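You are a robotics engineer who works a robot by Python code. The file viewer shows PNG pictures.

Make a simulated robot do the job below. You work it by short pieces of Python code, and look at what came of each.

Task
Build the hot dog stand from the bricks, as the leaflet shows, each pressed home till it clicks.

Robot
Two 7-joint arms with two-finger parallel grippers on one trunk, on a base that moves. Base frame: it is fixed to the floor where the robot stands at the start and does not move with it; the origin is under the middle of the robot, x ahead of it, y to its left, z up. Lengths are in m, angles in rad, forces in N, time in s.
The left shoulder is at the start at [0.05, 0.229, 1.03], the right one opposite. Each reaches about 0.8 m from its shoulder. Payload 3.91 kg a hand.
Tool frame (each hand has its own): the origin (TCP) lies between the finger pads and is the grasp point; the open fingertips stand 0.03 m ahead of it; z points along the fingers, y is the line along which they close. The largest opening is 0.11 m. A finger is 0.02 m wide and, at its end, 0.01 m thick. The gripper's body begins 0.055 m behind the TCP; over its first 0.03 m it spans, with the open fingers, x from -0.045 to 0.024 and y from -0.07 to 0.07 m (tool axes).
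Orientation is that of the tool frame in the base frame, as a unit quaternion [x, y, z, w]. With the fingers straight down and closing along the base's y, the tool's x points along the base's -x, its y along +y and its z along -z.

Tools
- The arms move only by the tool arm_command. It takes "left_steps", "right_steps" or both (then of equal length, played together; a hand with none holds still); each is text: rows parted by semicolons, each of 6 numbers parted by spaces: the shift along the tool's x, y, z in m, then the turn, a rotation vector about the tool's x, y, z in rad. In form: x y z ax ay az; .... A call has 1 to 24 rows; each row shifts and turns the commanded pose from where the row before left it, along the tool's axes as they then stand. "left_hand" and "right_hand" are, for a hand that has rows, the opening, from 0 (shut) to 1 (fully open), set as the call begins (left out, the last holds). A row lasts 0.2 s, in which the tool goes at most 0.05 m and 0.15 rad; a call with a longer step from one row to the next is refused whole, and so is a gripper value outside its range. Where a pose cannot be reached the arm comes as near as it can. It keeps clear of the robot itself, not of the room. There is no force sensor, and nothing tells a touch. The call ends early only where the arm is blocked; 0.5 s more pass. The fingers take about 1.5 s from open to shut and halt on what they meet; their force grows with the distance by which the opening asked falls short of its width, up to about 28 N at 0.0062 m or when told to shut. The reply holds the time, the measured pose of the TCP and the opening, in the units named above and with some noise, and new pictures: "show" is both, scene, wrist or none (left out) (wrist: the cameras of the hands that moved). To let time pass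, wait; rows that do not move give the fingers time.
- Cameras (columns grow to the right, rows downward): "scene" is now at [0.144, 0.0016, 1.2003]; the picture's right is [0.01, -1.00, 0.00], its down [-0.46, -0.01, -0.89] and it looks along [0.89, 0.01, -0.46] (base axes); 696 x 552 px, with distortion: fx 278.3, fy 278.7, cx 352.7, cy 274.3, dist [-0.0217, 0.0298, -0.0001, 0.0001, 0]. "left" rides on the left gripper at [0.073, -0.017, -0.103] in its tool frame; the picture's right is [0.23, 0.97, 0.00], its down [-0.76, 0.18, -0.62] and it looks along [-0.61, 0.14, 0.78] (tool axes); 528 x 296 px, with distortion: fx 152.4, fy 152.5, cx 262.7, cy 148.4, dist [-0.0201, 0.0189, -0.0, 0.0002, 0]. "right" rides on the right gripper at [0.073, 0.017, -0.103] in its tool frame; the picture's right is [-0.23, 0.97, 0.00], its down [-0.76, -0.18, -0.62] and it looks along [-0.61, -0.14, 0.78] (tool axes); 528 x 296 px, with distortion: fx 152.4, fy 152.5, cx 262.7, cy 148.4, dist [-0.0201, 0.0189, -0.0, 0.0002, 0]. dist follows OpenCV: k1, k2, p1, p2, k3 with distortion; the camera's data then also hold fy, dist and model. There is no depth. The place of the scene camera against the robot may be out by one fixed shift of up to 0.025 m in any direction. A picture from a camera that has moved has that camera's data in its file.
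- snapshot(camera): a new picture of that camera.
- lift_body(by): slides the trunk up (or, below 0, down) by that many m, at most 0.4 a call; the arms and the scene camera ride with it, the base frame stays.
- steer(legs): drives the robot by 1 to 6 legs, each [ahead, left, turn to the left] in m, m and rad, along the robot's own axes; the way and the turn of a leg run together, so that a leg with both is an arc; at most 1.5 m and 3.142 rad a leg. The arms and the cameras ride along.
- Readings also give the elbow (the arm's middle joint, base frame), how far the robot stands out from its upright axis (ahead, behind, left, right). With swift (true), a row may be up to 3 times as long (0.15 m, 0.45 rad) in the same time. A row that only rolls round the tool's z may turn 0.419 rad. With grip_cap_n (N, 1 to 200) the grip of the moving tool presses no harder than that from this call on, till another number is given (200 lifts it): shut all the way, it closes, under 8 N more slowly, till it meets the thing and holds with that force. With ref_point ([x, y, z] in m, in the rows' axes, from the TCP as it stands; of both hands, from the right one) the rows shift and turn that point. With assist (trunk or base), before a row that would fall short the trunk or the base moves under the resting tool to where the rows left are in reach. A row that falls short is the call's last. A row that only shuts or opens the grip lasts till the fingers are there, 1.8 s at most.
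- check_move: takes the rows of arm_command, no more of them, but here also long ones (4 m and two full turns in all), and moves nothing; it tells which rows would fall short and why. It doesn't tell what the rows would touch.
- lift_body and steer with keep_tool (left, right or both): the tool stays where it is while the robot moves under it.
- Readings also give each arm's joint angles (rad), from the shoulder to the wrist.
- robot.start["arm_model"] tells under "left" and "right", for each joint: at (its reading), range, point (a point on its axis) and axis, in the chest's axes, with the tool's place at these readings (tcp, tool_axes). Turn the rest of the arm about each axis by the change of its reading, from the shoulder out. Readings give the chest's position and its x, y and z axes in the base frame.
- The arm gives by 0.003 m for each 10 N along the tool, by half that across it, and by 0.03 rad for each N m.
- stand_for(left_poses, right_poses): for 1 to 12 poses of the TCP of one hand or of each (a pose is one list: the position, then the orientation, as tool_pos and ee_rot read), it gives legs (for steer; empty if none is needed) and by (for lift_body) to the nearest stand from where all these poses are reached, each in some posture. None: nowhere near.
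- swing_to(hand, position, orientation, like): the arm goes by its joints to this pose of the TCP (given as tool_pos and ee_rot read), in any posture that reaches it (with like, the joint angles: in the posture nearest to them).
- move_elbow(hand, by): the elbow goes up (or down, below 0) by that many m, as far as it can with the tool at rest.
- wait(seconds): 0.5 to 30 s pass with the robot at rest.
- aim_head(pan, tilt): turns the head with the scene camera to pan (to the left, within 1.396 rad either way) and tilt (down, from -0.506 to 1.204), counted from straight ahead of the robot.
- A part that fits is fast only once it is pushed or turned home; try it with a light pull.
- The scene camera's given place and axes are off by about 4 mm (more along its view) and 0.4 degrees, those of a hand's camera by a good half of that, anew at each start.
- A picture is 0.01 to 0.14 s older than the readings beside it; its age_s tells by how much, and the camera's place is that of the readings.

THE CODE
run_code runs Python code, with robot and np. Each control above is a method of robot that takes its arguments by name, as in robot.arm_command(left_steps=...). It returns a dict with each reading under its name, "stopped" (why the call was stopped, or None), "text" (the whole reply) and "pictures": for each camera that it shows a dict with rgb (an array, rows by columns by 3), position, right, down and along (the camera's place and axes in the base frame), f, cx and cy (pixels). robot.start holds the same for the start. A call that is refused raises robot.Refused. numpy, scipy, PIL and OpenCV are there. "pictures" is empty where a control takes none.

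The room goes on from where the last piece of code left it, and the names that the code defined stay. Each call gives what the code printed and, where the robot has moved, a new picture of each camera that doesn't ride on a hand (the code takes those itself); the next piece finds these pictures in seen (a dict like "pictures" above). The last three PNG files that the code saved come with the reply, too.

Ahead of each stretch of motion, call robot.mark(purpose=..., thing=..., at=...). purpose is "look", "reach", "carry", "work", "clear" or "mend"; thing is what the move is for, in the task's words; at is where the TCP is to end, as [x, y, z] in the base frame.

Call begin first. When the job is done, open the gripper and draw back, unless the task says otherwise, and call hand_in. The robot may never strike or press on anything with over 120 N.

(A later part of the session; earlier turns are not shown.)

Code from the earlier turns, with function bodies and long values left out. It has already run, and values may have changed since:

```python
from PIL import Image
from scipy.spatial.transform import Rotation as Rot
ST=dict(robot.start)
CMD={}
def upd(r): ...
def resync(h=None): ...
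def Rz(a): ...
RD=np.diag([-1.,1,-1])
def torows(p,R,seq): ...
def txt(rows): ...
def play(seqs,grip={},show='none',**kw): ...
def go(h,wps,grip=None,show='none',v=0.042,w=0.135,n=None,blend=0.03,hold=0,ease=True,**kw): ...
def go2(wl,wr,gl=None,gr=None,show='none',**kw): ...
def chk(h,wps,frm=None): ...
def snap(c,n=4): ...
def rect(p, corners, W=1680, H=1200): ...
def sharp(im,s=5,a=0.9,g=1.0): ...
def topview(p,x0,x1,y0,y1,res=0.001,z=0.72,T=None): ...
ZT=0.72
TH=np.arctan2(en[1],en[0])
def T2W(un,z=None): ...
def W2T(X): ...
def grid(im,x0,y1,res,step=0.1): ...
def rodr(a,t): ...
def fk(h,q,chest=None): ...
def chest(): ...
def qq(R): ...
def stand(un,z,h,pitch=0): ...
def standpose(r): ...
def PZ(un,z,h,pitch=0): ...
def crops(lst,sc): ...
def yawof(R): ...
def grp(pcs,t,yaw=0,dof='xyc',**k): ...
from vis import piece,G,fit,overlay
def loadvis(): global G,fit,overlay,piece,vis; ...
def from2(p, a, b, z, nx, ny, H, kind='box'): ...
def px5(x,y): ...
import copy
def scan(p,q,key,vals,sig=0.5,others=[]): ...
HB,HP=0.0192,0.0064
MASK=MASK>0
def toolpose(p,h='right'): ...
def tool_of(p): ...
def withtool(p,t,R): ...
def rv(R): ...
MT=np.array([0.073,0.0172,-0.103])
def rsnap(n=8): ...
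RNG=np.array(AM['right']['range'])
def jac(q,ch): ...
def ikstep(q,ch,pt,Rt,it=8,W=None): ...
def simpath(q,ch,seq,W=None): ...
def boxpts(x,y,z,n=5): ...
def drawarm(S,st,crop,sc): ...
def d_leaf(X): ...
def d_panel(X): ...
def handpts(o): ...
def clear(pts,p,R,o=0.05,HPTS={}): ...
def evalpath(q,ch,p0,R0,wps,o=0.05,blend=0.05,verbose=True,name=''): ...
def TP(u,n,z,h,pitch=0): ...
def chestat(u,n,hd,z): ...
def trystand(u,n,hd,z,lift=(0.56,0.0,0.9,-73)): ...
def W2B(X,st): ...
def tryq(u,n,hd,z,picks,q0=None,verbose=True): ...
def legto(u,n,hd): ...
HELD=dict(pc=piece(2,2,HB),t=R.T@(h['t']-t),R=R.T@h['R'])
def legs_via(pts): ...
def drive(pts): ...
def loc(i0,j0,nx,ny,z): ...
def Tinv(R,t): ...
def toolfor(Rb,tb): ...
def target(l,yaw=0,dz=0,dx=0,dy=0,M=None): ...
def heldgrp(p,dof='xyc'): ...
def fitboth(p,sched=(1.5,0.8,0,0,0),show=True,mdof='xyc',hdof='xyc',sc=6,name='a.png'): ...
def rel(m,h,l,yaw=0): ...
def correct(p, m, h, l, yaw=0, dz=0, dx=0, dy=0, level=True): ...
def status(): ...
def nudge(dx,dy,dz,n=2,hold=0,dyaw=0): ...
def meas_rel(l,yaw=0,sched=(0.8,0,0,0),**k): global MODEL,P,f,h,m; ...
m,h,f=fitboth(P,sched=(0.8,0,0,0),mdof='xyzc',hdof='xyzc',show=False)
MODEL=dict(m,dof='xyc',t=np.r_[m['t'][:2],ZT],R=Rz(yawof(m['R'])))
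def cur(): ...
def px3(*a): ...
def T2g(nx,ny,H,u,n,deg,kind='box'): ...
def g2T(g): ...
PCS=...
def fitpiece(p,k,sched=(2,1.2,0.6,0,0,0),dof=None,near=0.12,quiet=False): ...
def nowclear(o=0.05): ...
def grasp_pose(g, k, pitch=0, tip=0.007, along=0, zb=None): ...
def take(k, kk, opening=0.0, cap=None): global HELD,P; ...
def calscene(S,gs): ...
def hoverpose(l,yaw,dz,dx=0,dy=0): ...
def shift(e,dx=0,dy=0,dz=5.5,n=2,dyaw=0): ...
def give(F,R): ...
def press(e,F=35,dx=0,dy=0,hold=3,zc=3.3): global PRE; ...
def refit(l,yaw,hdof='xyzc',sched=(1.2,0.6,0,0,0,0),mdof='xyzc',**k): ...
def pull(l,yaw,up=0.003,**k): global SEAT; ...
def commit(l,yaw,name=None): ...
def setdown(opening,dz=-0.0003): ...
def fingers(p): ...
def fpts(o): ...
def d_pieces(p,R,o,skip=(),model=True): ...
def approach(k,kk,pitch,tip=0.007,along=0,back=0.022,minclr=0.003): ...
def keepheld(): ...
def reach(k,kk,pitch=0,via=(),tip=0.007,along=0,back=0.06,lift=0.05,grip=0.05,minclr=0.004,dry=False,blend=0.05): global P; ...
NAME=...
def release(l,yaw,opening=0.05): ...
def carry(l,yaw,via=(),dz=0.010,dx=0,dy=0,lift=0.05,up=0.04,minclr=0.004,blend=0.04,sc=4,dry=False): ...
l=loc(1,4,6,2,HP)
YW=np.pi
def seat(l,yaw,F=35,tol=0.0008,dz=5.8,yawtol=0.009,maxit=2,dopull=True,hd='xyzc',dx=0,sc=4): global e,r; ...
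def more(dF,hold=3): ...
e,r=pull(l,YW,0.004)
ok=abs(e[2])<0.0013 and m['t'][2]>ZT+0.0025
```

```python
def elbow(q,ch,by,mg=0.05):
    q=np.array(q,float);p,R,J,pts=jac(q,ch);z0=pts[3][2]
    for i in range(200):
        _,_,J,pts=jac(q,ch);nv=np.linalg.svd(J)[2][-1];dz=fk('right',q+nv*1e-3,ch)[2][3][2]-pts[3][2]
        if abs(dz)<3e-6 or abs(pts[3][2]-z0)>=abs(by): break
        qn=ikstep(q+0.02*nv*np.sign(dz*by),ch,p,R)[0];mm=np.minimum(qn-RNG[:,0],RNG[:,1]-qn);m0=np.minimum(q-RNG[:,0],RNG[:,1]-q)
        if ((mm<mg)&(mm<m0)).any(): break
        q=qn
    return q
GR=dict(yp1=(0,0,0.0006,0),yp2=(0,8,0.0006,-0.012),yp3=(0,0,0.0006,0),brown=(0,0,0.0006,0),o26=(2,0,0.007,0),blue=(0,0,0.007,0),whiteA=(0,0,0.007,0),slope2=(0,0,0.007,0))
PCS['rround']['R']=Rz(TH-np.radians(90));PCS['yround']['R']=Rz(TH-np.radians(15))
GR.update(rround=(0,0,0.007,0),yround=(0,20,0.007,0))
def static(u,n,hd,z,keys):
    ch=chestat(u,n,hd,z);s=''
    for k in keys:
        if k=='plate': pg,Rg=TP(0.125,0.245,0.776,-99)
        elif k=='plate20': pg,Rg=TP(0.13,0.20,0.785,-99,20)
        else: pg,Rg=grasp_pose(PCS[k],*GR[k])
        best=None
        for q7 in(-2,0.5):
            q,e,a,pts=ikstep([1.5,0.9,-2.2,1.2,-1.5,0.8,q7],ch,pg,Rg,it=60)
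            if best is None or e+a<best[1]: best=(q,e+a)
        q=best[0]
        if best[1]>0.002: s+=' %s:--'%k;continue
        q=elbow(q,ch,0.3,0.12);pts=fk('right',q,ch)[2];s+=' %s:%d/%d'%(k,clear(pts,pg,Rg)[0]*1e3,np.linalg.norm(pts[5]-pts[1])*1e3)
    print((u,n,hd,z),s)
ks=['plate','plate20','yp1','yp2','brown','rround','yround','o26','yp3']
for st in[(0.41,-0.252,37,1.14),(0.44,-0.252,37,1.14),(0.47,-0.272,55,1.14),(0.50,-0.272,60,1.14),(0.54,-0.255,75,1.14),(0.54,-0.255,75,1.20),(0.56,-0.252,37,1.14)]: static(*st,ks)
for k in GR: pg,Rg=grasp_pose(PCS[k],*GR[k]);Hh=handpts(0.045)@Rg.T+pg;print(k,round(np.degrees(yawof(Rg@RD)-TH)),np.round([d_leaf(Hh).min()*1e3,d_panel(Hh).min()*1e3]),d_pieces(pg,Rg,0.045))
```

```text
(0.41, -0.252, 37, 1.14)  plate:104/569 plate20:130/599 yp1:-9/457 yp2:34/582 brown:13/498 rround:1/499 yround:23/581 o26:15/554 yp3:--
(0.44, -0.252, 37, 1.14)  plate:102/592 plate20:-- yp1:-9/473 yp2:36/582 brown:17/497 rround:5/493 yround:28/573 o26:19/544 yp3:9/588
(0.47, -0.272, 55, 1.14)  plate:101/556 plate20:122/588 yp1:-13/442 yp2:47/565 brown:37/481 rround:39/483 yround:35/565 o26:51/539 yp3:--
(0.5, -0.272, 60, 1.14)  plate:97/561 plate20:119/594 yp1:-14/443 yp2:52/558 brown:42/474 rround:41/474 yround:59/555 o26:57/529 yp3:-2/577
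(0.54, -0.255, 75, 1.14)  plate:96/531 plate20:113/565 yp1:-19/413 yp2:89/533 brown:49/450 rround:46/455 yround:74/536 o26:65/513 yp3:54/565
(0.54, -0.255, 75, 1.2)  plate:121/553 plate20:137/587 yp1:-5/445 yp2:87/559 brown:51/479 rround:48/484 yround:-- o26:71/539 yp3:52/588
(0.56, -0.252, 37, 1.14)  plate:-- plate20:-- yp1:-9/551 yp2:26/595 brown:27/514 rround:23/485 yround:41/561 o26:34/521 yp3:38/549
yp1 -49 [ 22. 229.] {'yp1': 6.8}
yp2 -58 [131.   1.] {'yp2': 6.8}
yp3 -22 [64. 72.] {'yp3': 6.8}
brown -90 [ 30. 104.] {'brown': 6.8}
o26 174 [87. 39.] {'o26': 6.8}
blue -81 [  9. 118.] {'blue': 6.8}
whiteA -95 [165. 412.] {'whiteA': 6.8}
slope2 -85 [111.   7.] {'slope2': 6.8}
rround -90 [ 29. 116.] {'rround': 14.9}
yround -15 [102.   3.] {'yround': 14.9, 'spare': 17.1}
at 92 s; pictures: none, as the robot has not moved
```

```python
static(0.24,-0.281,60,1.14,['yp1','blue','slope2','whiteA'])
static(0.50,-0.272,60,1.14,['yp1','blue','slope2','whiteA'])
def corridor(pg,Rg,back=0.06):
    u,n=W2T(pg);h=np.degrees(yawof(Rg@RD)-TH);h=(h+270)%360-270
    return [TP(0.125,0.245,0.85,-99),TP(0.26,0.42,0.87,(h-99)/2),(T2W([0.42,0.44],0.87),Rg),(T2W([u-0.05,0.44],0.86),Rg),(pg-Rg[:,2]*back,Rg),(pg,Rg)]
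for st in[(0.50,-0.272,60,1.14),(0.53,-0.262,70,1.14),(0.54,-0.255,75,1.14),(0.54,-0.255,75,1.10),(0.55,-0.24,85,1.14)]:
    ch=chestat(*st);B=TP(0.125,0.245,0.776,-99);q=ikstep([1.5,0.9,-2.2,1.2,-1.5,0.8,0.3],ch,*B,it=60)[0];q=elbow(q,ch,0.3,0.12);print('---',st,np.round(q,2))
    for k in['yp2','rround','yround','o26','yp3']:
        pg,Rg=grasp_pose(PCS[k],*GR[k]);q2,_=evalpath(q,ch,*B,corridor(pg,Rg),name=k)
```

```text
(0.24, -0.281, 60, 1.14)  yp1:25/373 blue:25/468 slope2:34/580 whiteA:--
(0.5, -0.272, 60, 1.14)  yp1:-14/443 blue:13/500 slope2:47/580 whiteA:126/442
--- (0.5, -0.272, 60, 1.14) [ 1.6   0.37 -2.44  0.94 -0.95  0.94 -0.02]
yp2 err 0 0 clr(armL,armP,handL,handP) [51. 18. 78.  1.] lim j3 0.02 q [ 1.6   1.38 -2.52  0.97 -1.11  0.85 -1.62] dq 0.13
rround err 0 0 clr(armL,armP,handL,handP) [-42.  51.  29.  46.] lim j3 0.02 q [ 2.22  2.21 -2.34  1.49 -1.93  1.34 -1.05] dq 0.08
yround err 0 0 clr(armL,armP,handL,handP) [-41.  39.  19.   3.] lim j3 0.03 q [ 2.61  2.08 -2.52  0.99 -2.14  1.05 -2.59] dq 0.17
o26 err 0 0 clr(armL,armP,handL,handP) [-38.  51.  87.   6.] lim j3 0.02 q [ 2.28  2.18 -2.28  1.18 -1.89  1.34  0.32] dq 0.08
yp3 err 0 0 clr(armL,armP,handL,handP) [-40.  51.  61.  53.] lim j3 0.09 q [ 2.34  2.13 -2.28  0.8  -1.83  1.3  -2.85] dq 0.11
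--- (0.53, -0.262, 70, 1.14) [ 1.64  0.58 -2.44  1.08 -1.04  0.9   0.09]
yp2 err 0 0 clr(armL,armP,handL,handP) [-41.  18.  78.   1.] lim j3 0.02 q [ 2.67  2.15 -2.49  1.1  -2.21  1.42 -1.64] dq 0.30
rround err 0 0 clr(armL,armP,handL,handP) [-42.  51.  29.  46.] lim j3 0.02 q [ 2.15  2.46 -2.14  1.57 -2.02  1.41 -1.08] dq 0.09
yround err 0 0 clr(armL,armP,handL,handP) [-41.  39.  19.   3.] lim j3 0.02 q [ 2.29  2.25 -2.21  1.1  -2.13  1.05 -2.55] dq 0.11
o26 err 0 0 clr(armL,armP,handL,handP) [-40.  51.  87.   6.] lim j3 0.02 q [ 2.18  2.42 -2.05  1.26 -1.98  1.4   0.3 ] dq 0.08
yp3 err 0 0 clr(armL,armP,handL,handP) [-42.  51.  61.  53.] lim j3 0.08 q [ 2.18  2.35 -2.    0.9  -1.93  1.34 -2.85] dq 0.11
--- (0.54, -0.255, 75, 1.14) [ 1.67  0.7  -2.44  1.17 -1.1   0.89  0.15]
yp2 err 0 0 clr(armL,armP,handL,handP) [-31.  18.  78.   1.] lim j3 0.02 q [ 2.34  2.13 -2.38  1.15 -2.02  1.31 -1.56] dq 0.09
rround err 0 0 clr(armL,armP,handL,handP) [-42.  51.  29.  46.] lim j3 0.02 q [ 2.    2.52 -2.11  1.59 -1.93  1.31 -1.05] dq 0.15
yround err 0 0 clr(armL,armP,handL,handP) [-42.  39.  19.   3.] lim j3 0.03 q [ 2.21  2.35 -2.1   1.13 -2.14  1.05 -2.57] dq 0.11
o26 err 0 0 clr(armL,armP,handL,handP) [-40.  51.  87.   6.] lim j3 0.02 q [ 2.13  2.53 -1.96  1.28 -1.99  1.4   0.28] dq 0.07
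yp3 err 0 0 clr(armL,armP,handL,handP) [-42.  51.  61.  53.] lim j3 0.07 q [ 2.13  2.45 -1.91  0.91 -1.94  1.35 -2.87] dq 0.11
--- (0.54, -0.255, 75, 1.1) [ 1.77  0.74 -2.44  1.24 -1.12  0.95  0.18]
yp2 err 0 0 clr(armL,armP,handL,handP) [-57.  18.  78.   1.] lim j3 0.02 q [ 2.37  2.19 -2.21  1.24 -2.13  1.49 -1.59] dq 0.09
rround err 0 0 clr(armL,armP,handL,handP) [-57.  51.  29.  46.] lim j2 0.02 q [ 1.98  2.54 -1.99  1.66 -1.92  1.43 -1.05] dq 0.25
yround err 0 0 clr(armL,armP,handL,handP) [-55.  39.  19.   3.] lim j3 0.03 q [ 2.26  2.39 -1.93  1.22 -2.25  1.23 -2.61] dq 0.11
o26 err 0 0 clr(armL,armP,handL,handP) [-57.  51.  87.   6.] lim j3 0.02 q [ 2.1   2.54 -1.85  1.36 -2.    1.52  0.3 ] dq 0.12
yp3 err 0 0 clr(armL,armP,handL,handP) [-54.  51.  61.  53.] lim j3 0.07 q [ 2.16  2.49 -1.73  1.02 -2.07  1.51 -2.86] dq 0.11
--- (0.55, -0.24, 85, 1.14) [ 1.72  0.99 -2.44  1.36 -1.28  0.88  0.3 ]
yp2 err 0 0 clr(armL,armP,handL,handP) [-30.  18.  78.   1.] lim j3 0.08 q [ 2.14  2.36 -2.12  1.21 -2.05  1.32 -1.6 ] dq 0.08
rround err 0 0 clr(armL,armP,handL,handP) [-17.  51.  29.  46.] lim j2 0.03 q [ 1.43  2.47 -2.28  1.6  -1.44  0.77 -1.06] dq 0.29
yround err 0 0 clr(armL,armP,handL,handP) [ 0. 39. 19.  3.] lim j2 0.03 q [ 1.68  2.36 -2.28  1.14 -1.6   0.67 -2.49] dq 0.18
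o26 err 0 0 clr(armL,armP,handL,handP) [-24.  51.  87.   6.] lim j2 0.02 q [ 1.57  2.5  -2.27  1.26 -1.32  0.91  0.25] dq 0.18
yp3 err 0 0 clr(armL,armP,handL,handP) [-11.  51.  61.  53.] lim j2 0.02 q [ 1.73  2.5  -2.27  0.86 -1.25  1.04 -2.95] dq 0.16
at 92 s; pictures: none, as the robot has not moved
```

```python
def elbow_up(by):
    z=ST['right_elbow'][2];r=upd(robot.move_elbow(hand='right',by=by));print('elbow up by %.3f'%(ST['right_elbow'][2]-z),r['stopped']);status();nowclear()
g=PCS['yp1'];pg,Rg=grasp_pose(g,0,0,0.0006);hv=pg+[0,0,0.065];p0,R0_=CMD['right']
w=[(p0+[0,0,0.05],R0_),(hv,Rg)]
q,inf=evalpath(*cur(),w);q2=elbow(q,chest(),0.3,0.12);print(fk('right',q,chest())[2][3],fk('right',q2,chest())[2][3]);evalpath(q2,chest(),hv,Rg,[(pg,Rg)])
robot.mark(purpose='reach',thing='yellow 2x6 plate',at=pg.tolist())
go('right',w,blend=0.04);status();nowclear()
q2=elbow(ST['right_joint angles'],chest(),0.3,0.15);by=fk('right',q2,chest())[2][3][2]-fk('right',ST['right_joint angles'],chest())[2][3][2];print(by)
elbow_up(float(by))
P=rsnap();fitpiece(P,'yp1');Image.fromarray(overlay(P,[g],sc=5,pad=10)).save('a.png')
evalpath(*cur(),[grasp_pose(g,0,0,0.0006)]);
```

```text
err 0 0 clr(armL,armP,handL,handP) [ 25. 233.  22. 228.] lim j4 0.43 q [ 1.34  1.99 -1.92  2.08 -1.78  1.04 -1.11] dq 0.12
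[ 0.6655 -0.067   1.1609] [0.7746 0.121  1.3012]
 err 0 0 clr(armL,armP,handL,handP) [ 25. 234.  22. 229.] lim j1 0.29 q [-0.86  2.18 -0.61  1.95 -0.75  0.   -1.57] dq 0.09
right at [0.8288 0.1307 0.8161] err mm [ 0.6 -1.9  0.5] rot mrad [ 6. -1. -2.] open 0.0505 t 94.7
t 94.7 err [ 0.6 -1.9  0.5] [ 6. -1. -2.] q [1.375, 2.005, -1.936, 2.079, -1.775, 1.054, -1.124] chest [0.3186, 0.3209, 1.1402]
clear now (armL,armP,handL,handP) [ 20. 232.  20. 228.]
0.14482328658585142
elbow up by 0.140 None
t 97.5 err [ 0.7 -1.8  0.6] [ 3. -2. -2.] q [-0.356, 2.194, -0.881, 2.077, -1.187, 0.23, -1.237] chest [0.3185, 0.3233, 1.1422]
clear now (armL,armP,handL,handP) [ 26. 233.  20. 228.]
yp1 [0.319  0.2574] 41.3 z 0.7200 cost 0.68 step 0.24
 err 0 0 clr(armL,armP,handL,handP) [ 26. 234.  22. 229.] lim j1 0.29 q [-0.86  2.18 -0.61  1.96 -1.31  0.   -1.01] dq 0.14
at 98 s; pictures: scene, a.png
```

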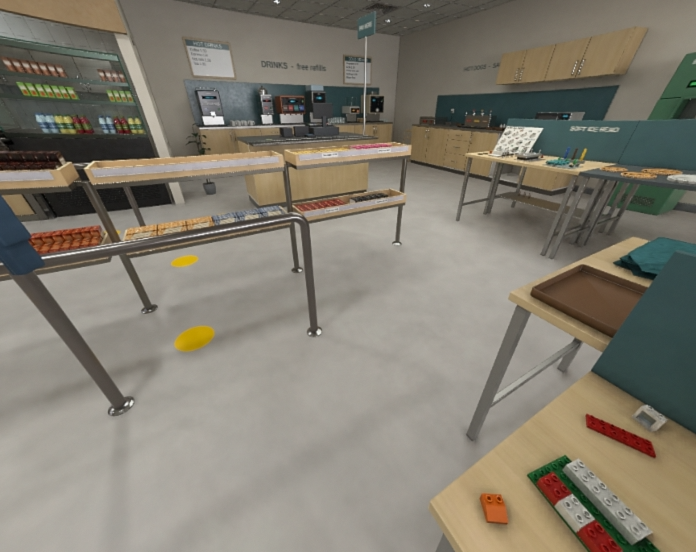

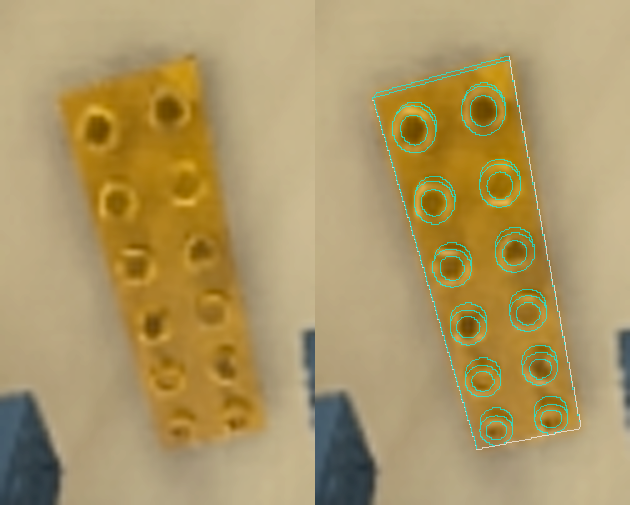

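```python
pg,Rg=grasp_pose(g,0,0,0.0006)
q,i=evalpath(*cur(),[(pg,Rg)],name='down');print(np.round([x[0] for x in i['out']],2))
B=TP(0.135,0.245,0.776,-99)
q,i=evalpath(q,chest(),pg,Rg,[(pg+[0,0,0.06],Rg),TP(0.135,0.245,0.83,-99),B],name='carry');print(np.round([x[0] for x in i['out']][::3],2))
chk('right',[(pg,Rg),(pg+[0,0,0.06],Rg),TP(0.135,0.245,0.83,-99),B])
qL=q
for st in[(0.47,-0.279,60,1.14),(0.47,-0.279,60,1.06),(0.52,-0.262,75,1.08),(0.52,-0.262,75,1.14)]:
    ch=chestat(*st);p1,R1_,_,_=fk('right',qL,chest());p1,R1_,_,_=fk('right',qL,ch);print('---',st)
    for k in['yp2','rround','yround','o26','yp3']:
        pg_,Rg_=grasp_pose(PCS[k],*GR[k]);w=corridor(pg_,Rg_)[1:];q2,_=evalpath(qL,ch,p1,R1_,w,name=k)
    q3,_=evalpath(q2,ch,pg_,Rg_,w[::-1][1:]+[TP(0.125,0.245,0.85,-99),B],name='back')
```

```text
down err 0 0 clr(armL,armP,handL,handP) [ 26. 234.  22. 229.] lim j1 0.29 q [-0.86  2.18 -0.61  1.96 -1.31  0.   -1.01] dq 0.14
[[-0.42  2.19 -0.84  2.07 -1.21  0.21 -1.2 ]
 [-0.53  2.17 -0.79  2.04 -1.25  0.16 -1.14]
 [-0.65  2.17 -0.72  2.01 -1.29  0.1  -1.08]
 [-0.79  2.17 -0.65  1.97 -1.32  0.04 -1.03]
 [-0.86  2.18 -0.61  1.96 -1.31  0.   -1.01]]
carry err 0 0 clr(armL,armP,handL,handP) [ 26. 234.  22. 228.] lim j2 0.02 q [-1.03  2.54 -0.16  1.88 -0.84  0.2  -0.14] dq 0.17
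[[-0.77  2.17 -0.65  1.98 -1.33  0.05 -1.02]
 [-0.47  2.2  -0.77  2.07 -1.25  0.21 -1.09]
 [-0.56  2.28 -0.65  2.08 -1.17  0.21 -0.87]
 [-0.67  2.37 -0.49  2.07 -1.05  0.22 -0.65]
 [-0.74  2.46 -0.37  2.04 -0.92  0.24 -0.46]
 [-0.81  2.53 -0.27  1.99 -0.79  0.26 -0.28]
 [-0.99  2.54 -0.17  1.9  -0.84  0.22 -0.14]]
every row is in reach
--- (0.47, -0.279, 60, 1.14)
yp2 err 29 78 clr(armL,armP,handL,handP) [-17.  21.   0.   1.] lim j1 0.02 q [-1.04  1.72  0.07  1.   -1.09  0.79 -1.63] dq 0.25
rround err 0 0 clr(armL,armP,handL,handP) [-17.  51.   0.  46.] lim j1 0.02 q [-0.04  1.84 -1.26  1.42 -0.58  0.5  -1.48] dq 0.16
yround err 0 0 clr(armL,armP,handL,handP) [-17.  39.   0.   3.] lim j1 0.02 q [ 0.25  1.59 -1.36  0.87 -0.8   0.5  -2.81] dq 0.19
o26 err 0 0 clr(armL,armP,handL,handP) [-17.  51.   0.   6.] lim j1 0.02 q [-0.07  1.72 -1.36  1.06 -0.22  0.68 -0.23] dq 0.09
yp3 err 4 1 clr(armL,armP,handL,handP) [-26.  51.   0.  53.] lim j1 0.02 q [ 2.29  2.02 -2.45  0.61 -1.57  1.21 -2.98] dq 0.40
back err 1 0 clr(armL,armP,handL,handP) [-20.  51.  61.  53.] lim j7 0.02 q [ 1.56  0.58 -2.2   1.15 -1.29  0.99  0.11] dq 0.12
--- (0.47, -0.279, 60, 1.06)
yp2 err 0 0 clr(armL,armP,handL,handP) [-23.  18.   0.   1.] lim j2 0.04 q [-0.16  1.68 -0.52  1.08 -1.26  1.03 -1.64] dq 0.10
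rround err 0 0 clr(armL,armP,handL,handP) [-23.  51.   0.  46.] lim j2 0.04 q [ 0.3   2.03 -1.41  1.55 -0.78  0.66 -1.35] dq 0.09
yround err 0 0 clr(armL,armP,handL,handP) [-23.  39.   0.   3.] lim j2 0.04 q [ 0.54  1.79 -1.48  1.06 -1.01  0.62 -2.68] dq 0.10
o26 err 0 0 clr(armL,armP,handL,handP) [-23.  51.   0.   6.] lim j2 0.04 q [ 0.14  1.94 -1.48  1.21 -0.33  0.76 -0.15] dq 0.09
yp3 err 0 0 clr(armL,armP,handL,handP) [-23.  51.   0.  53.] lim j7 0.02 q [ 1.33  1.9  -2.14  0.82 -0.91  1.09 -2.98] dq 0.17
back err 0 0 clr(armL,armP,handL,handP) [-57.  51.  61.  53.] lim j7 0.03 q [ 1.02  0.64 -0.92  1.28 -2.07  1.7   0.09] dq 0.11
--- (0.52, -0.262, 75, 1.08)
yp2 err 0 0 clr(armL,armP,handL,handP) [47. 18. 63.  1.] lim j2 0.05 q [ 0.31  1.86 -1.48  1.22 -0.81  0.72 -1.74] dq 0.09
rround err 0 0 clr(armL,armP,handL,handP) [32. 51. 29. 46.] lim j2 0.05 q [ 0.58  2.14 -1.92  1.63 -0.61  0.5  -1.47] dq 0.09
yround err 0 0 clr(armL,armP,handL,handP) [44. 39. 19.  3.] lim j2 0.05 q [ 1.02  2.02 -2.11  1.17 -0.96  0.48 -2.66] dq 0.09
o26 err 0 0 clr(armL,armP,handL,handP) [52. 51. 64.  6.] lim j2 0.04 q [ 0.59  2.03 -2.14  1.3  -0.11  0.65 -0.31] dq 0.07
yp3 err 0 0 clr(armL,armP,handL,handP) [ 7. 51. 61. 53.] lim j7 0.02 q [ 1.41  2.22 -2.3   0.93 -0.89  0.99 -2.98] dq 0.11
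back err 0 0 clr(armL,armP,handL,handP) [-70.  51.  61.  53.] lim j7 0.03 q [ 0.71  0.78 -0.52  1.39 -2.21  1.77  0.12] dq 0.12
--- (0.52, -0.262, 75, 1.14)
yp2 err 0 0 clr(armL,armP,handL,handP) [64. 18. 63.  1.] lim j2 0.06 q [ 0.16  1.7  -1.42  1.09 -0.72  0.64 -1.79] dq 0.10
rround err 0 0 clr(armL,armP,handL,handP) [42. 51. 29. 46.] lim j2 0.05 q [ 0.57  1.95 -2.03  1.53 -0.38  0.39 -1.65] dq 0.10
yround err 0 0 clr(armL,armP,handL,handP) [54. 39. 18.  3.] lim j2 0.06 q [ 1.27  1.89 -2.46  1.04 -0.79  0.39 -2.77] dq 0.14
o26 err 0 0 clr(armL,armP,handL,handP) [63. 51. 64.  6.] lim j2 0.04 q [ 0.63  1.82 -2.33  1.19  0.21  0.6  -0.51] dq 0.08
yp3 err 0 0 clr(armL,armP,handL,handP) [ 4. 51. 61. 53.] lim j7 0.02 q [ 1.77  2.23 -2.41  0.76 -1.13  1.02 -2.98] dq 0.14
back err 0 0 clr(armL,armP,handL,handP) [-13.  51.  61.  53.] lim j7 0.03 q [ 1.06  0.94 -1.34  1.29 -1.81  1.31  0.24] dq 0.11
at 98 s; pictures: scene
```

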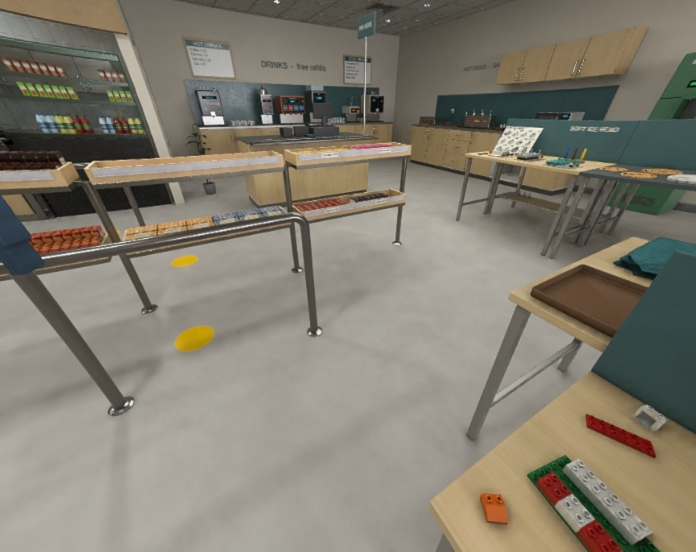

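```python
for by in(-0.03,-0.05,-0.07,-0.085,-0.1):
    q=elbow(ST['right_joint angles'],chest(),by,0.05);print(by,np.round(q,2))
    q,i=evalpath(q,chest(),*CMD['right'],[(pg,Rg)],name=' down')
    q,i=evalpath(q,chest(),pg,Rg,[(pg+[0,0,0.06],Rg),TP(0.135,0.245,0.83,-99),B],name=' carry')
```

```text
-0.03 [ 0.11  2.03 -1.1   2.08 -1.52  0.52 -1.06]
 down err 0 0 clr(armL,armP,handL,handP) [ 12. 234.  22. 229.] lim j4 0.45 q [ 0.03  1.83 -1.09  1.96 -1.74  0.51 -0.92] dq 0.06
 carry err 0 0 clr(armL,armP,handL,handP) [  2. 234.  22. 228.] lim j4 0.43 q [ 0.2   1.27 -0.58  1.88 -1.98  1.33  0.12] dq 0.10
-0.05 [ 0.37  1.99 -1.26  2.08 -1.59  0.64 -1.06]
 down err 0 0 clr(armL,armP,handL,handP) [  8. 234.  22. 229.] lim j4 0.45 q [ 0.32  1.8  -1.31  1.96 -1.76  0.58 -0.94] dq 0.05
 carry err 0 0 clr(armL,armP,handL,handP) [ 11. 234.  22. 228.] lim j4 0.43 q [ 0.48  1.34 -0.92  1.88 -1.91  1.23  0.16] dq 0.10
-0.07 [ 0.63  1.96 -1.44  2.08 -1.64  0.75 -1.07]
 down err 0 0 clr(armL,armP,handL,handP) [  6. 234.  22. 229.] lim j4 0.45 q [ 0.58  1.79 -1.53  1.96 -1.78  0.64 -0.96] dq 0.04
 carry err 0 0 clr(armL,armP,handL,handP) [  8. 234.  22. 228.] lim j4 0.43 q [ 0.73  1.37 -1.21  1.88 -1.88  1.17  0.18] dq 0.10
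-0.085 [ 0.82  1.96 -1.57  2.08 -1.68  0.82 -1.08]
 down err 0 0 clr(armL,armP,handL,handP) [  4. 234.  22. 229.] lim j4 0.45 q [ 0.77  1.79 -1.68  1.96 -1.8   0.68 -0.98] dq 0.04
 carry err 0 0 clr(armL,armP,handL,handP) [  6. 234.  22. 228.] lim j4 0.43 q [ 0.9   1.38 -1.41  1.88 -1.86  1.14  0.19] dq 0.10
-0.1 [ 0.99  1.96 -1.68  2.08 -1.71  0.89 -1.09]
 down err 0 0 clr(armL,armP,handL,handP) [  3. 234.  22. 229.] lim j4 0.45 q [ 0.94  1.8  -1.82  1.96 -1.81  0.72 -0.99] dq 0.04
 carry err 0 0 clr(armL,armP,handL,handP) [  5. 234.  22. 228.] lim j4 0.43 q [ 1.05  1.38 -1.58  1.88 -1.84  1.11  0.2 ] dq 0.10
at 98 s; pictures: none, as the robot has not moved
```

```python
robot.mark(purpose='reach',thing='yellow 2x6 plate',at=pg.tolist())
P=approach('yp1',0,0,tip=0.0004);status()
gz=copy.deepcopy(PCS['yp1']);gz['dof']='xyzc';f=fit(P,[gz,fingers(P)],MASK,sched=(0,0,0,0,0));t,R=tool_of(P);print('free z in tool',R.T@(gz['t']-t)*1e3,f['sd'])
Image.fromarray(overlay(P,[gz,fingers(P)],roi=(200,60,340,180),sc=6)).save('a.png')
```

```text
err 0 0 clr(armL,armP,handL,handP) [ 26. 234.  22. 229.] lim j1 0.29 q [-0.86  2.18 -0.61  1.96 -1.32  0.   -1.01] dq 0.14
finger room {'yp1': 9.6}
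right at [0.828  0.1317 0.7503] err mm [-0.3 -1.5 -0.1] rot mrad [ 5. -3.  2.] open 0.0505 t 99.0
yp1 [0.3189 0.2572] 41.4 z 0.7200 cost 0.85 step 0.05
in tool [ 1.3  0.8 30.3]
t 99.0 err [-0.3 -1.5 -0.1] [ 5. -3.  2.] q [-0.84, 2.169, -0.618, 1.953, -1.323, 0.014, -1.014] chest [0.3183, 0.323, 1.1422]
free z in tool [ 1.9661  0.9684 28.6314] {(0, 'x'): 0.03, (0, 'y'): 0.06, (0, 'z'): 0.14, (0, 'c'): 1.06}
at 99 s; pictures: scene, a.png
```

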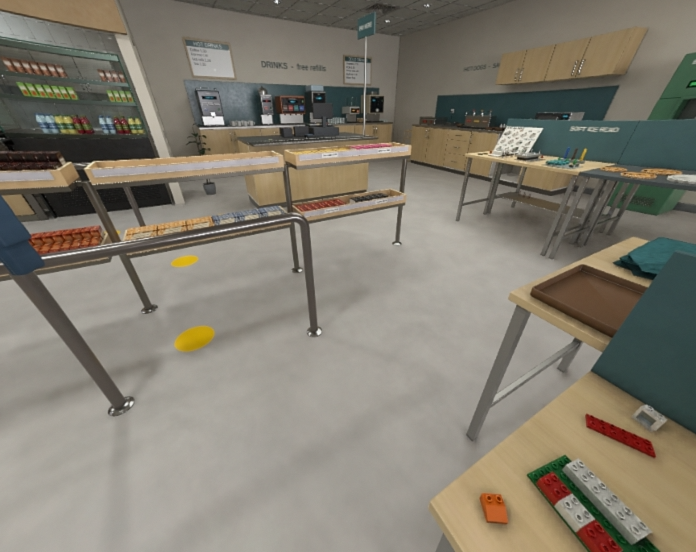

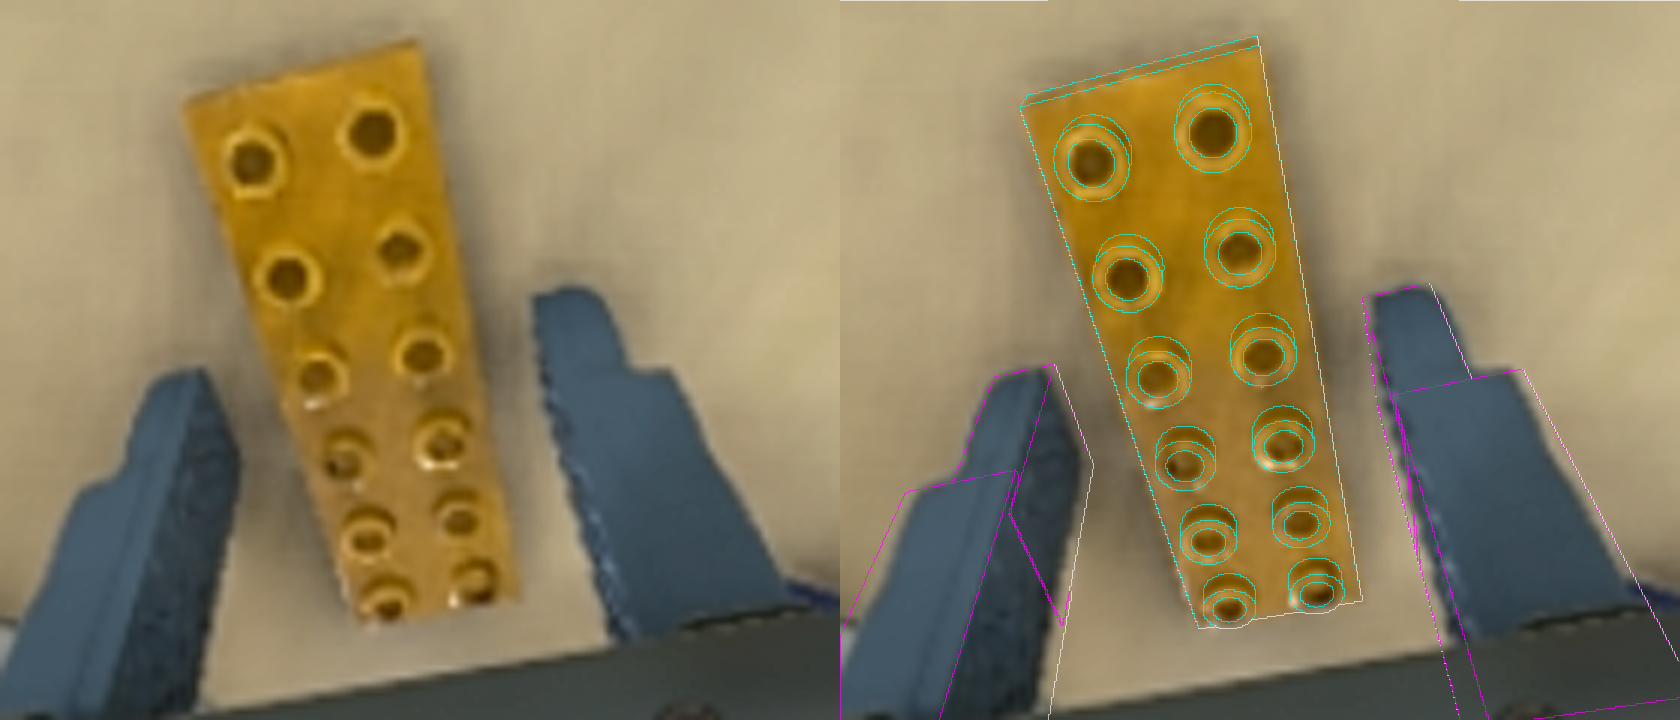

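```python
MT[2]=-0.1018;MT[0]=0.0726
take('yp1',0)
assert 0.027<ST['right_opening']<0.033
l=loc(1,4,6,2,HP+HB);YW=0
robot.mark(purpose='carry',thing='yellow 2x6 plate',at=hoverpose(l,YW,0)[0].tolist())
p0,R0_=CMD['right'];ph,Rh=hoverpose(l,YW,0.05)
mid=((p0+ph)/2*[1,1,0]+[0,0,0.825],Rot.from_matrix([R0_,Rh]).mean().as_matrix())
w=[(p0+[0,0,0.06],R0_),mid];q,_=evalpath(*cur(),w);q2=elbow(q,chest(),-0.12);print(q2);evalpath(q2,chest(),*mid,[(ph,Rh),hoverpose(l,YW,0)])
go('right',w,blend=0.04);status()
q2=elbow(ST['right_joint angles'],chest(),-0.13);print(q2,clear(fk('right',q2,chest())[2],*CMD['right']))
P=rsnap();h=heldgrp(P,'xyzc');fit(P,[h,fingers(P)],MASK);t,R=tool_of(P);print(R.T@(h['t']-t)*1e3)
```

```text
right at [0.8283 0.1319 0.7503] err mm [-0.  -1.3 -0.1] rot mrad [ 5. -3.  0.] open 0.0308 t 99.7
yp1 [0.3191 0.2569] 41.3 z 0.7200 cost 0.91 step 0.09
yaw vs hand mrad -1.0
in tool [ 1.31  0.05 30.3 ]
 err 0 0 clr(armL,armP,handL,handP) [ 26. 234.  22. 228.] lim j2 0.19 q [-0.65  2.38 -0.49  2.07 -1.03  0.23 -0.64] dq 0.16
[ 0.4218  1.7576 -1.0094  2.0736 -1.7088  0.9797 -0.3836]
 err 0 0 clr(armL,armP,handL,handP) [ 16. 240. 128. 231.] lim j4 0.45 q [ 0.48  1.33 -0.92  1.87 -1.92  1.24  0.16] dq 0.09
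right at [0.841  0.2241 0.8263] err mm [-1.9 -1.8  1.3] rot mrad [5. 0. 1.] open 0.0308 t 101.3
t 101.3 err [-1.9 -1.8  1.3] [5. 0. 1.] q [-0.653, 2.396, -0.503, 2.075, -0.942, 0.218, -0.724] chest [0.3183, 0.3233, 1.1412]
[ 0.6078  1.7491 -1.167   2.0749 -1.7156  1.0143 -0.3958] [0.0788 0.2384 0.1209 0.2301]
[ 0.9308 -0.0562 30.789 ]
at 101 s; pictures: scene, a.png
```

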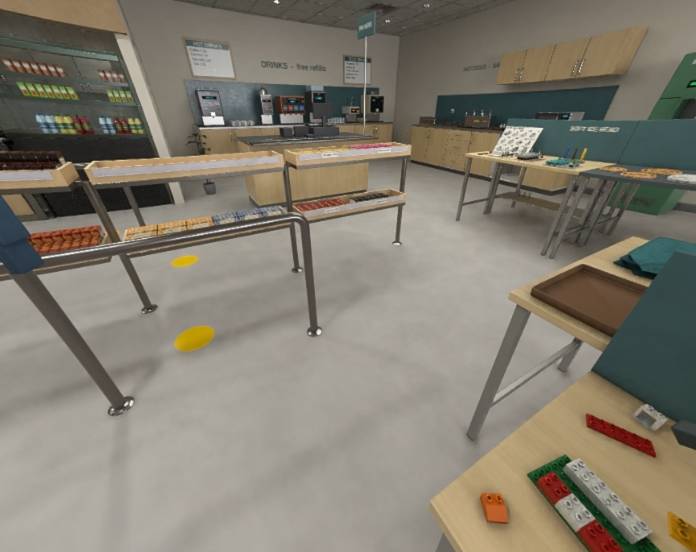

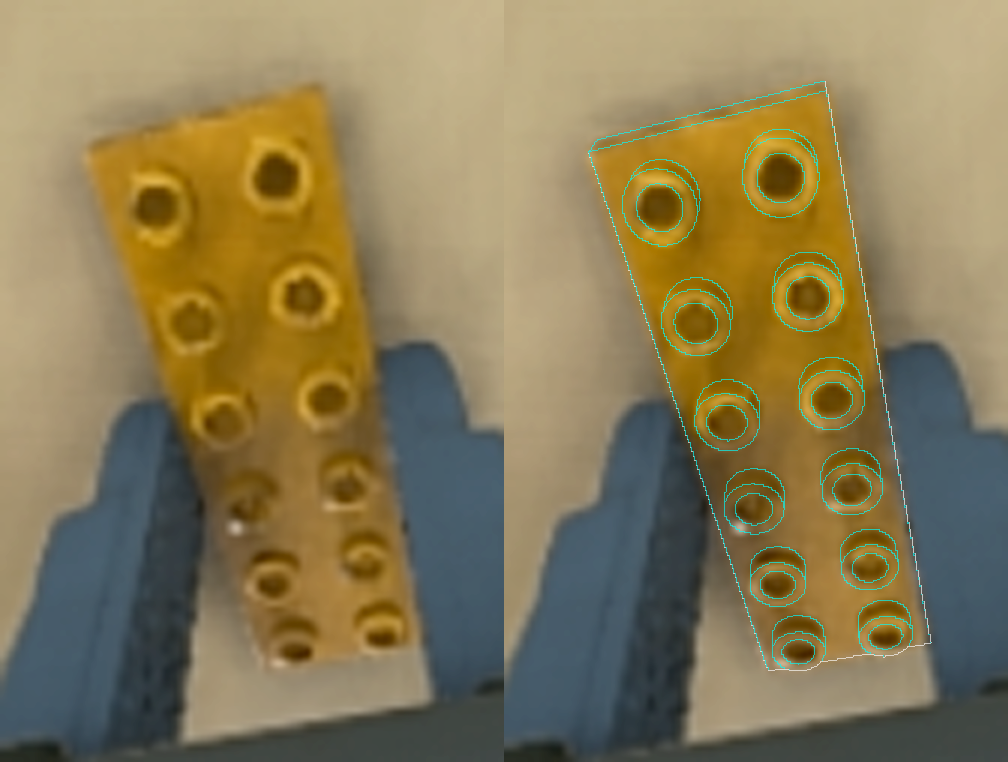

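```python
z0=fk('right',ST['right_joint angles'],chest())[2][3][2]
for by in(-0.15,-0.17,-0.19,-0.21):
    q2=elbow(ST['right_joint angles'],chest(),by);print(by,round(fk('right',q2,chest())[2][3][2]-z0,3),np.round(q2,2));evalpath(q2,chest(),*CMD['right'],[(ph,Rh),hoverpose(l,YW,0)])
```

```text
-0.15 -0.151 [ 1.07  1.73 -1.57  2.07 -1.75  1.09 -0.41]
 err 0 0 clr(armL,armP,handL,handP) [ 43. 240. 128. 231.] lim j4 0.44 q [ 1.05  1.38 -1.57  1.87 -1.84  1.12  0.2 ] dq 0.10
-0.17 -0.171 [ 1.51  1.75 -1.96  2.07 -1.79  1.17 -0.43]
 err 0 0 clr(armL,armP,handL,handP) [ 63. 238. 128. 231.] lim j4 0.44 q [ 1.44  1.36 -2.02  1.87 -1.8   1.04  0.23] dq 0.10
-0.19 -0.191 [ 1.84  1.79 -2.24  2.07 -1.83  1.25 -0.45]
 err 0 0 clr(armL,armP,handL,handP) [ 56. 238. 128. 231.] lim j3 0.22 q [ 1.72  1.31 -2.35  1.87 -1.75  0.96  0.25] dq 0.11
-0.21 -0.195 [ 1.9   1.8  -2.29  2.07 -1.83  1.26 -0.45]
 err 0 0 clr(armL,armP,handL,handP) [ 54. 239. 128. 231.] lim j3 0.16 q [ 1.77  1.3  -2.41  1.87 -1.74  0.94  0.25] dq 0.11
at 101 s; pictures: none, as the robot has not moved
```

```python
keepheld();elbow_up(-0.172)
e,r=carry(l,YW,lift=0,up=0.03,sc=5)
```

```text
elbow up by -0.147 None
t 104.4 err [-2.  -2.2  0.9] [2. 0. 2.] q [1.012, 1.731, -1.525, 2.073, -1.752, 1.082, -0.414] chest [0.318, 0.3231, 1.1434]
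clear now (armL,armP,handL,handP) [ 72. 239. 118. 232.]
carry err 0 0 clr(armL,armP,handL,handP) [ 46. 240. 128. 231.] lim j4 0.45 q [ 1.02  1.39 -1.51  1.89 -1.84  1.15  0.2 ] dq 0.10
h -99.26507835632727 room at seat {'M:base': 15.3, 'M:whiteB': 0.7}
right at [0.8559 0.3182 0.7848] err mm [-1.8 -0.8 -1.6] rot mrad [ 4. -8.  3.] open 0.0308 t 106.1
t 106.1 err [-1.8 -0.8 -1.6] [ 4. -8.  3.] q [0.99, 1.393, -1.478, 1.897, -1.847, 1.147, 0.199] chest [0.318, 0.323, 1.1434]
model [0.8267 0.3315 0.7192] yaw -1.9417 | held in tool [ 1.41  0.04 29.75] | cost 0.92 step 0.05
   off target mm [ 0.14  0.39 10.25] rot mrad [6.  6.3 1.5]
at 106 s; pictures: scene, a.png
```

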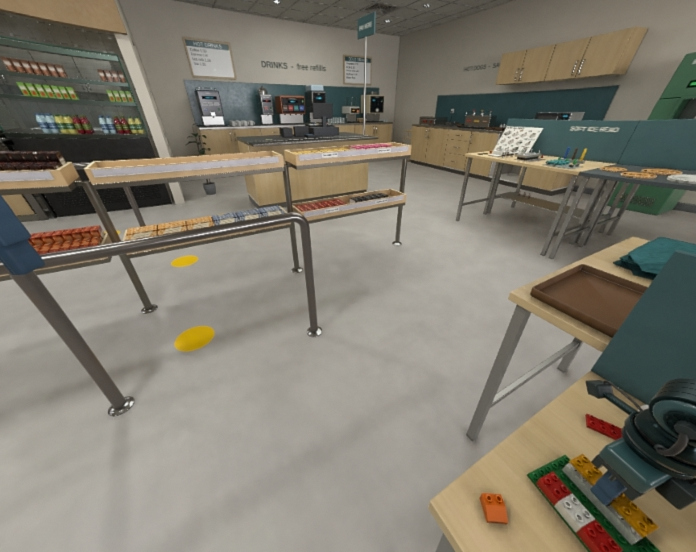

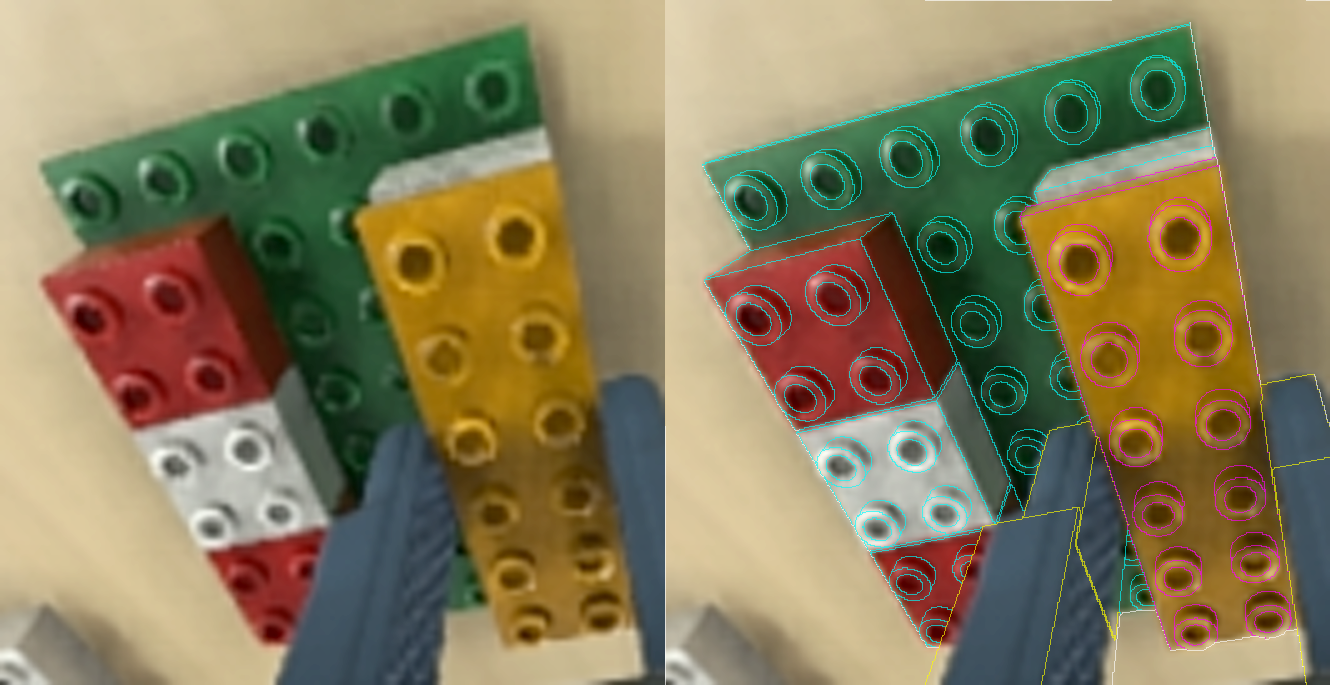

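```python
ok=seat(l,YW,50,sc=5)
```

```text
right at [0.8582 0.318  0.7812] err mm [ 0.8 -1.3 -0.7] rot mrad [ 4. -8.  3.] open 0.0308 t 106.9
model [0.8283 0.3314 0.7194] yaw -1.9426 | held in tool [ 1.45  0.04 29.68] | cost 0.96 step 0.04
   off target mm [-0.09  1.1   6.54] rot mrad [6.  6.3 1.9]
right at [0.8561 0.3181 0.7807] err mm [-0.2 -1.5  0.1] rot mrad [ 4. -8.  3.] open 0.0308 t 107.7
model [0.8287 0.3308 0.7199] yaw -1.9433 | held in tool [ 1.41  0.03 29.74] | cost 0.93 step 0.03
   off target mm [ 0.21 -1.54  5.47] rot mrad [6.  6.3 2.6]
NOT ALIGNED
at 108 s; pictures: scene
```

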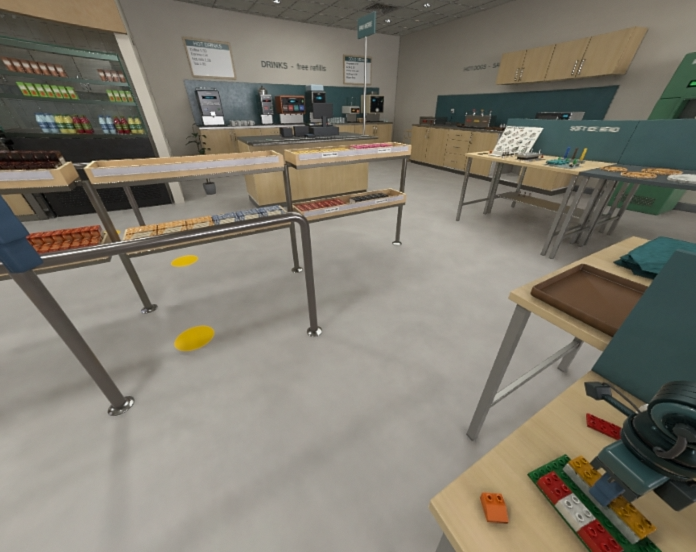

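```python
def touch(e,dx,dy,F=5,zc=3.3):
    global PRE
    c,C=CMD['right'];a=c+MODEL['R']@np.array([dx,dy,0])*1e-3;b=a-[0,0,max(0,e[2]-zc*1e-3)];PRE=b.copy()
    play({'right':[(a-[0,0,max(0,e[2]-0.0055)*0.7],C),(b+give(F,C),C)]})
def push(F,hold=3):
    c,C=CMD['right'];b=PRE+give(F,C);play({'right':[(c+(b-c)*s,C) for s in(0.4,0.8,1)]+[(b,C)]*hold})
touch(e,-0.1,1.05);e,r=refit(l,YW)
```

```text
right at [0.8576 0.3187 0.7785] err mm [ 0.2 -0.6  1.6] rot mrad [ 1. -7.  3.] open 0.0308 t 108.3
model [0.8287 0.3314 0.7194] yaw -1.9396 | held in tool [ 1.43  0.01 29.75] | cost 0.91 step 0.06
   off target mm [-0.18 -0.12  3.81] rot mrad [ 6.6  3.5 -1.7]
at 108 s; pictures: scene
```

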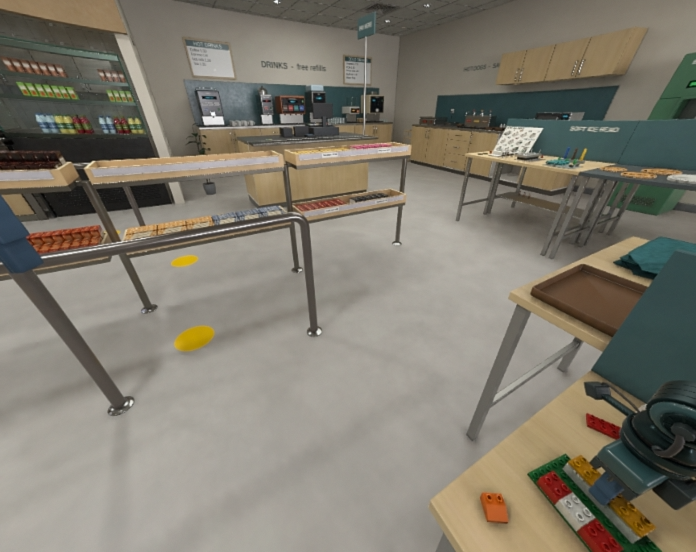

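```python
robot.mark(purpose='work',thing='yellow 2x6 plate',at=hoverpose(l,YW,0)[0].tolist())
push(50);e,r=refit(l,YW,show=True,sc=5)
```

```text
right at [0.8586 0.3186 0.7754] err mm [ 1.2 -0.8 12. ] rot mrad [ 2. -9. -0.] open 0.0308 t 109.6
model [0.8297 0.3314 0.7198] yaw -1.9421 | held in tool [ 1.52  0.07 29.48] | cost 0.91 step 0.07
   off target mm [-0.35 -0.02  0.52] rot mrad [ 7.7  5.1 -2.4]
at 110 s; pictures: scene, a.png
```

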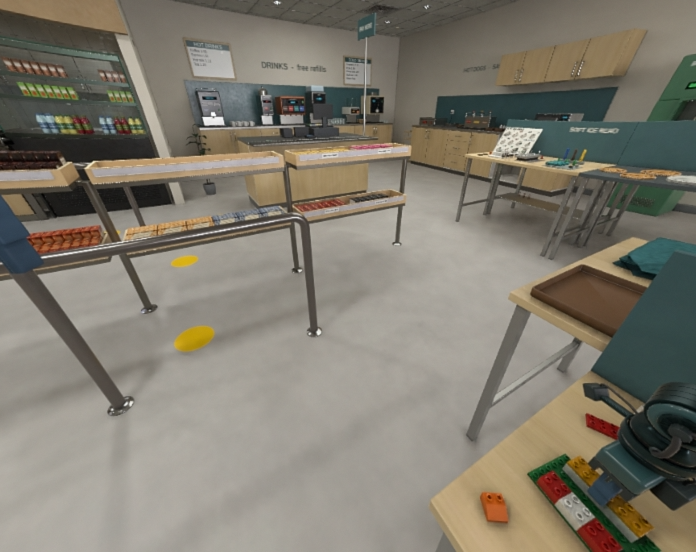

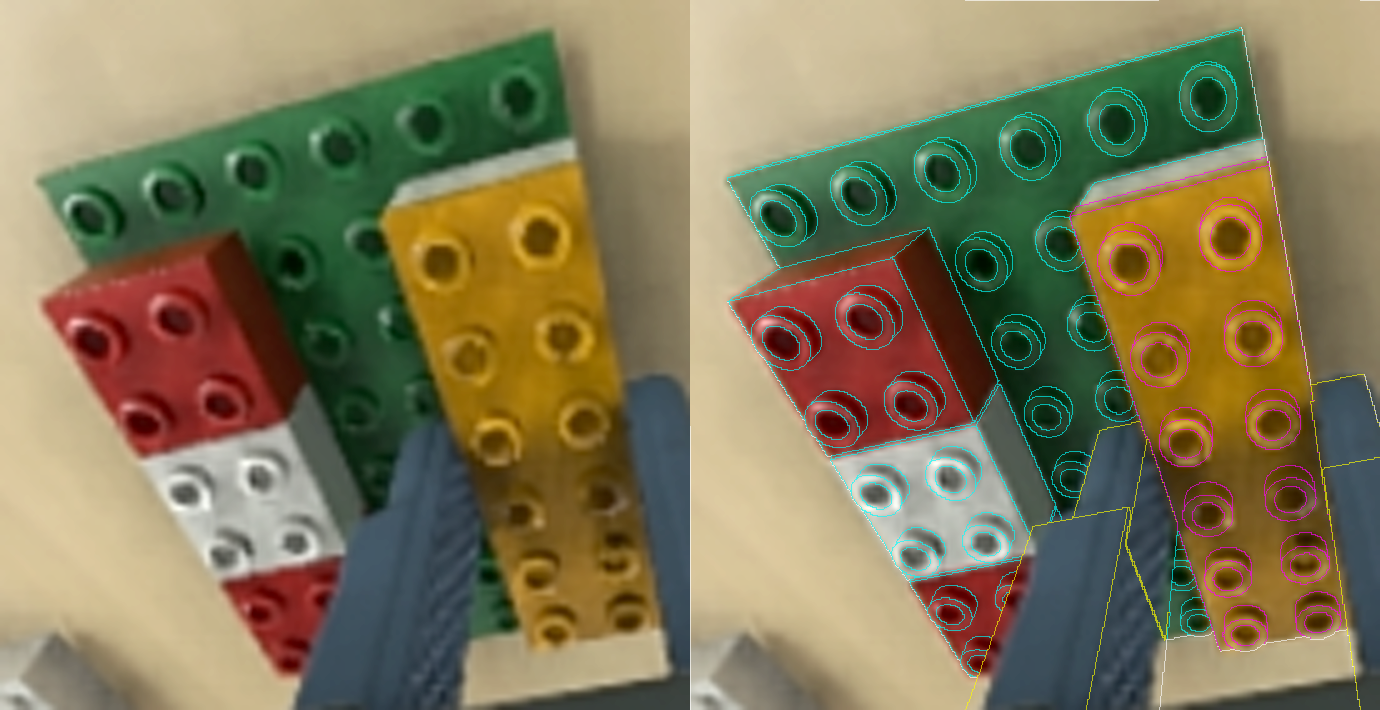

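```python
e,r=pull(l,YW,0.004);ok=abs(e[2])<0.0013 and m['t'][2]>ZT+0.002;print(ok)
assert ok
release(l,YW,0.046)
p0,R0_=CMD['right'];w=[(p0+[0,0,0.05],R0_),TP(0.20,0.33,0.86,-85)]
go('right',w,blend=0.03)
def drivek(pts):
    r=upd(robot.steer(legs=legs_via(pts),keep_tool='right'));resync();c,Rb=chest()
    print('base',W2T(c),c[2],np.degrees(yawof(Rb)-TH),'hand',W2T(CMD['right'][0]),CMD['right'][0][2],np.degrees(yawof(CMD['right'][1]@RD)-TH),'t',ST['time']);status();nowclear();return r
# the arm's posture under the resting tool, along the step
q=ST['right_joint angles']
for s in np.linspace(0,1,12):
    ch=chestat(0.24+0.18*s,-0.281+0.025*s,60-23*min(1,1.8*s),1.14);q,e_,a_,pts=ikstep(q,ch,*CMD['right'])
    print(np.round(q,2),round(e_*1e3),np.round(clear(pts,*CMD['right'])*1e3))
```

```text
right at [0.8577 0.3189 0.7792] err mm [ 0.3 -0.4 -0.2] rot mrad [ 4. -5.  3.] open 0.0308 t 110.6
model [0.8287 0.3317 0.7239] yaw -1.9387 | held in tool [ 1.49  0.06 29.51] | cost 0.94 step 0.1
   off target mm [-0.28 -0.03  0.25] rot mrad [ 3.3  5.7 -2.7]
True
right at [0.8577 0.3182 0.7753] err mm [ 0.3 -1.1  0.2] rot mrad [ 3. -6.  3.] open 0.0308 t 111.1
right at [0.8574 0.3198 0.7755] err mm [0.  0.5 0.4] rot mrad [-4. -1.  3.] open 0.0459 t 111.7
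right at [0.9231 0.2352 0.8586] err mm [-1.1  0.8 -1.4] rot mrad [ 3.  3. -2.] open 0.0459 t 113.8
[ 1.15  1.62 -1.46  1.79 -1.62  1.27 -0.43] 0 [ 79. 161. 155. 154.]
[ 1.17  1.46 -1.42  1.73 -1.65  1.33 -0.4 ] 0 [ 66. 161. 155. 154.]
[ 1.2   1.31 -1.41  1.67 -1.69  1.39 -0.38] 0 [ 49. 161. 155. 154.]
[ 1.23  1.15 -1.4   1.59 -1.71  1.43 -0.37] 0 [ 37. 161. 155. 154.]
[ 1.26  0.99 -1.41  1.49 -1.73  1.46 -0.37] 0 [ 29. 161. 155. 154.]
[ 1.29  0.82 -1.41  1.38 -1.75  1.48 -0.39] 0 [ 25. 161. 155. 154.]
[ 1.31  0.66 -1.42  1.26 -1.76  1.49 -0.41] 0 [ 25. 161. 155. 154.]
[ 1.32  0.6  -1.43  1.2  -1.77  1.5  -0.42] 0 [ 25. 161. 155. 154.]
[ 1.33  0.54 -1.43  1.15 -1.77  1.5  -0.41] 0 [ 25. 161. 155. 154.]
[ 1.33  0.49 -1.43  1.09 -1.77  1.5  -0.42] 0 [ 25. 161. 155. 154.]
[ 1.34  0.43 -1.43  1.03 -1.77  1.5  -0.42] 0 [ 26. 161. 155. 154.]
[ 1.35  0.37 -1.43  0.96 -1.77  1.5  -0.44] 0 [ 28. 161. 155. 154.]
at 114 s; pictures: scene
```

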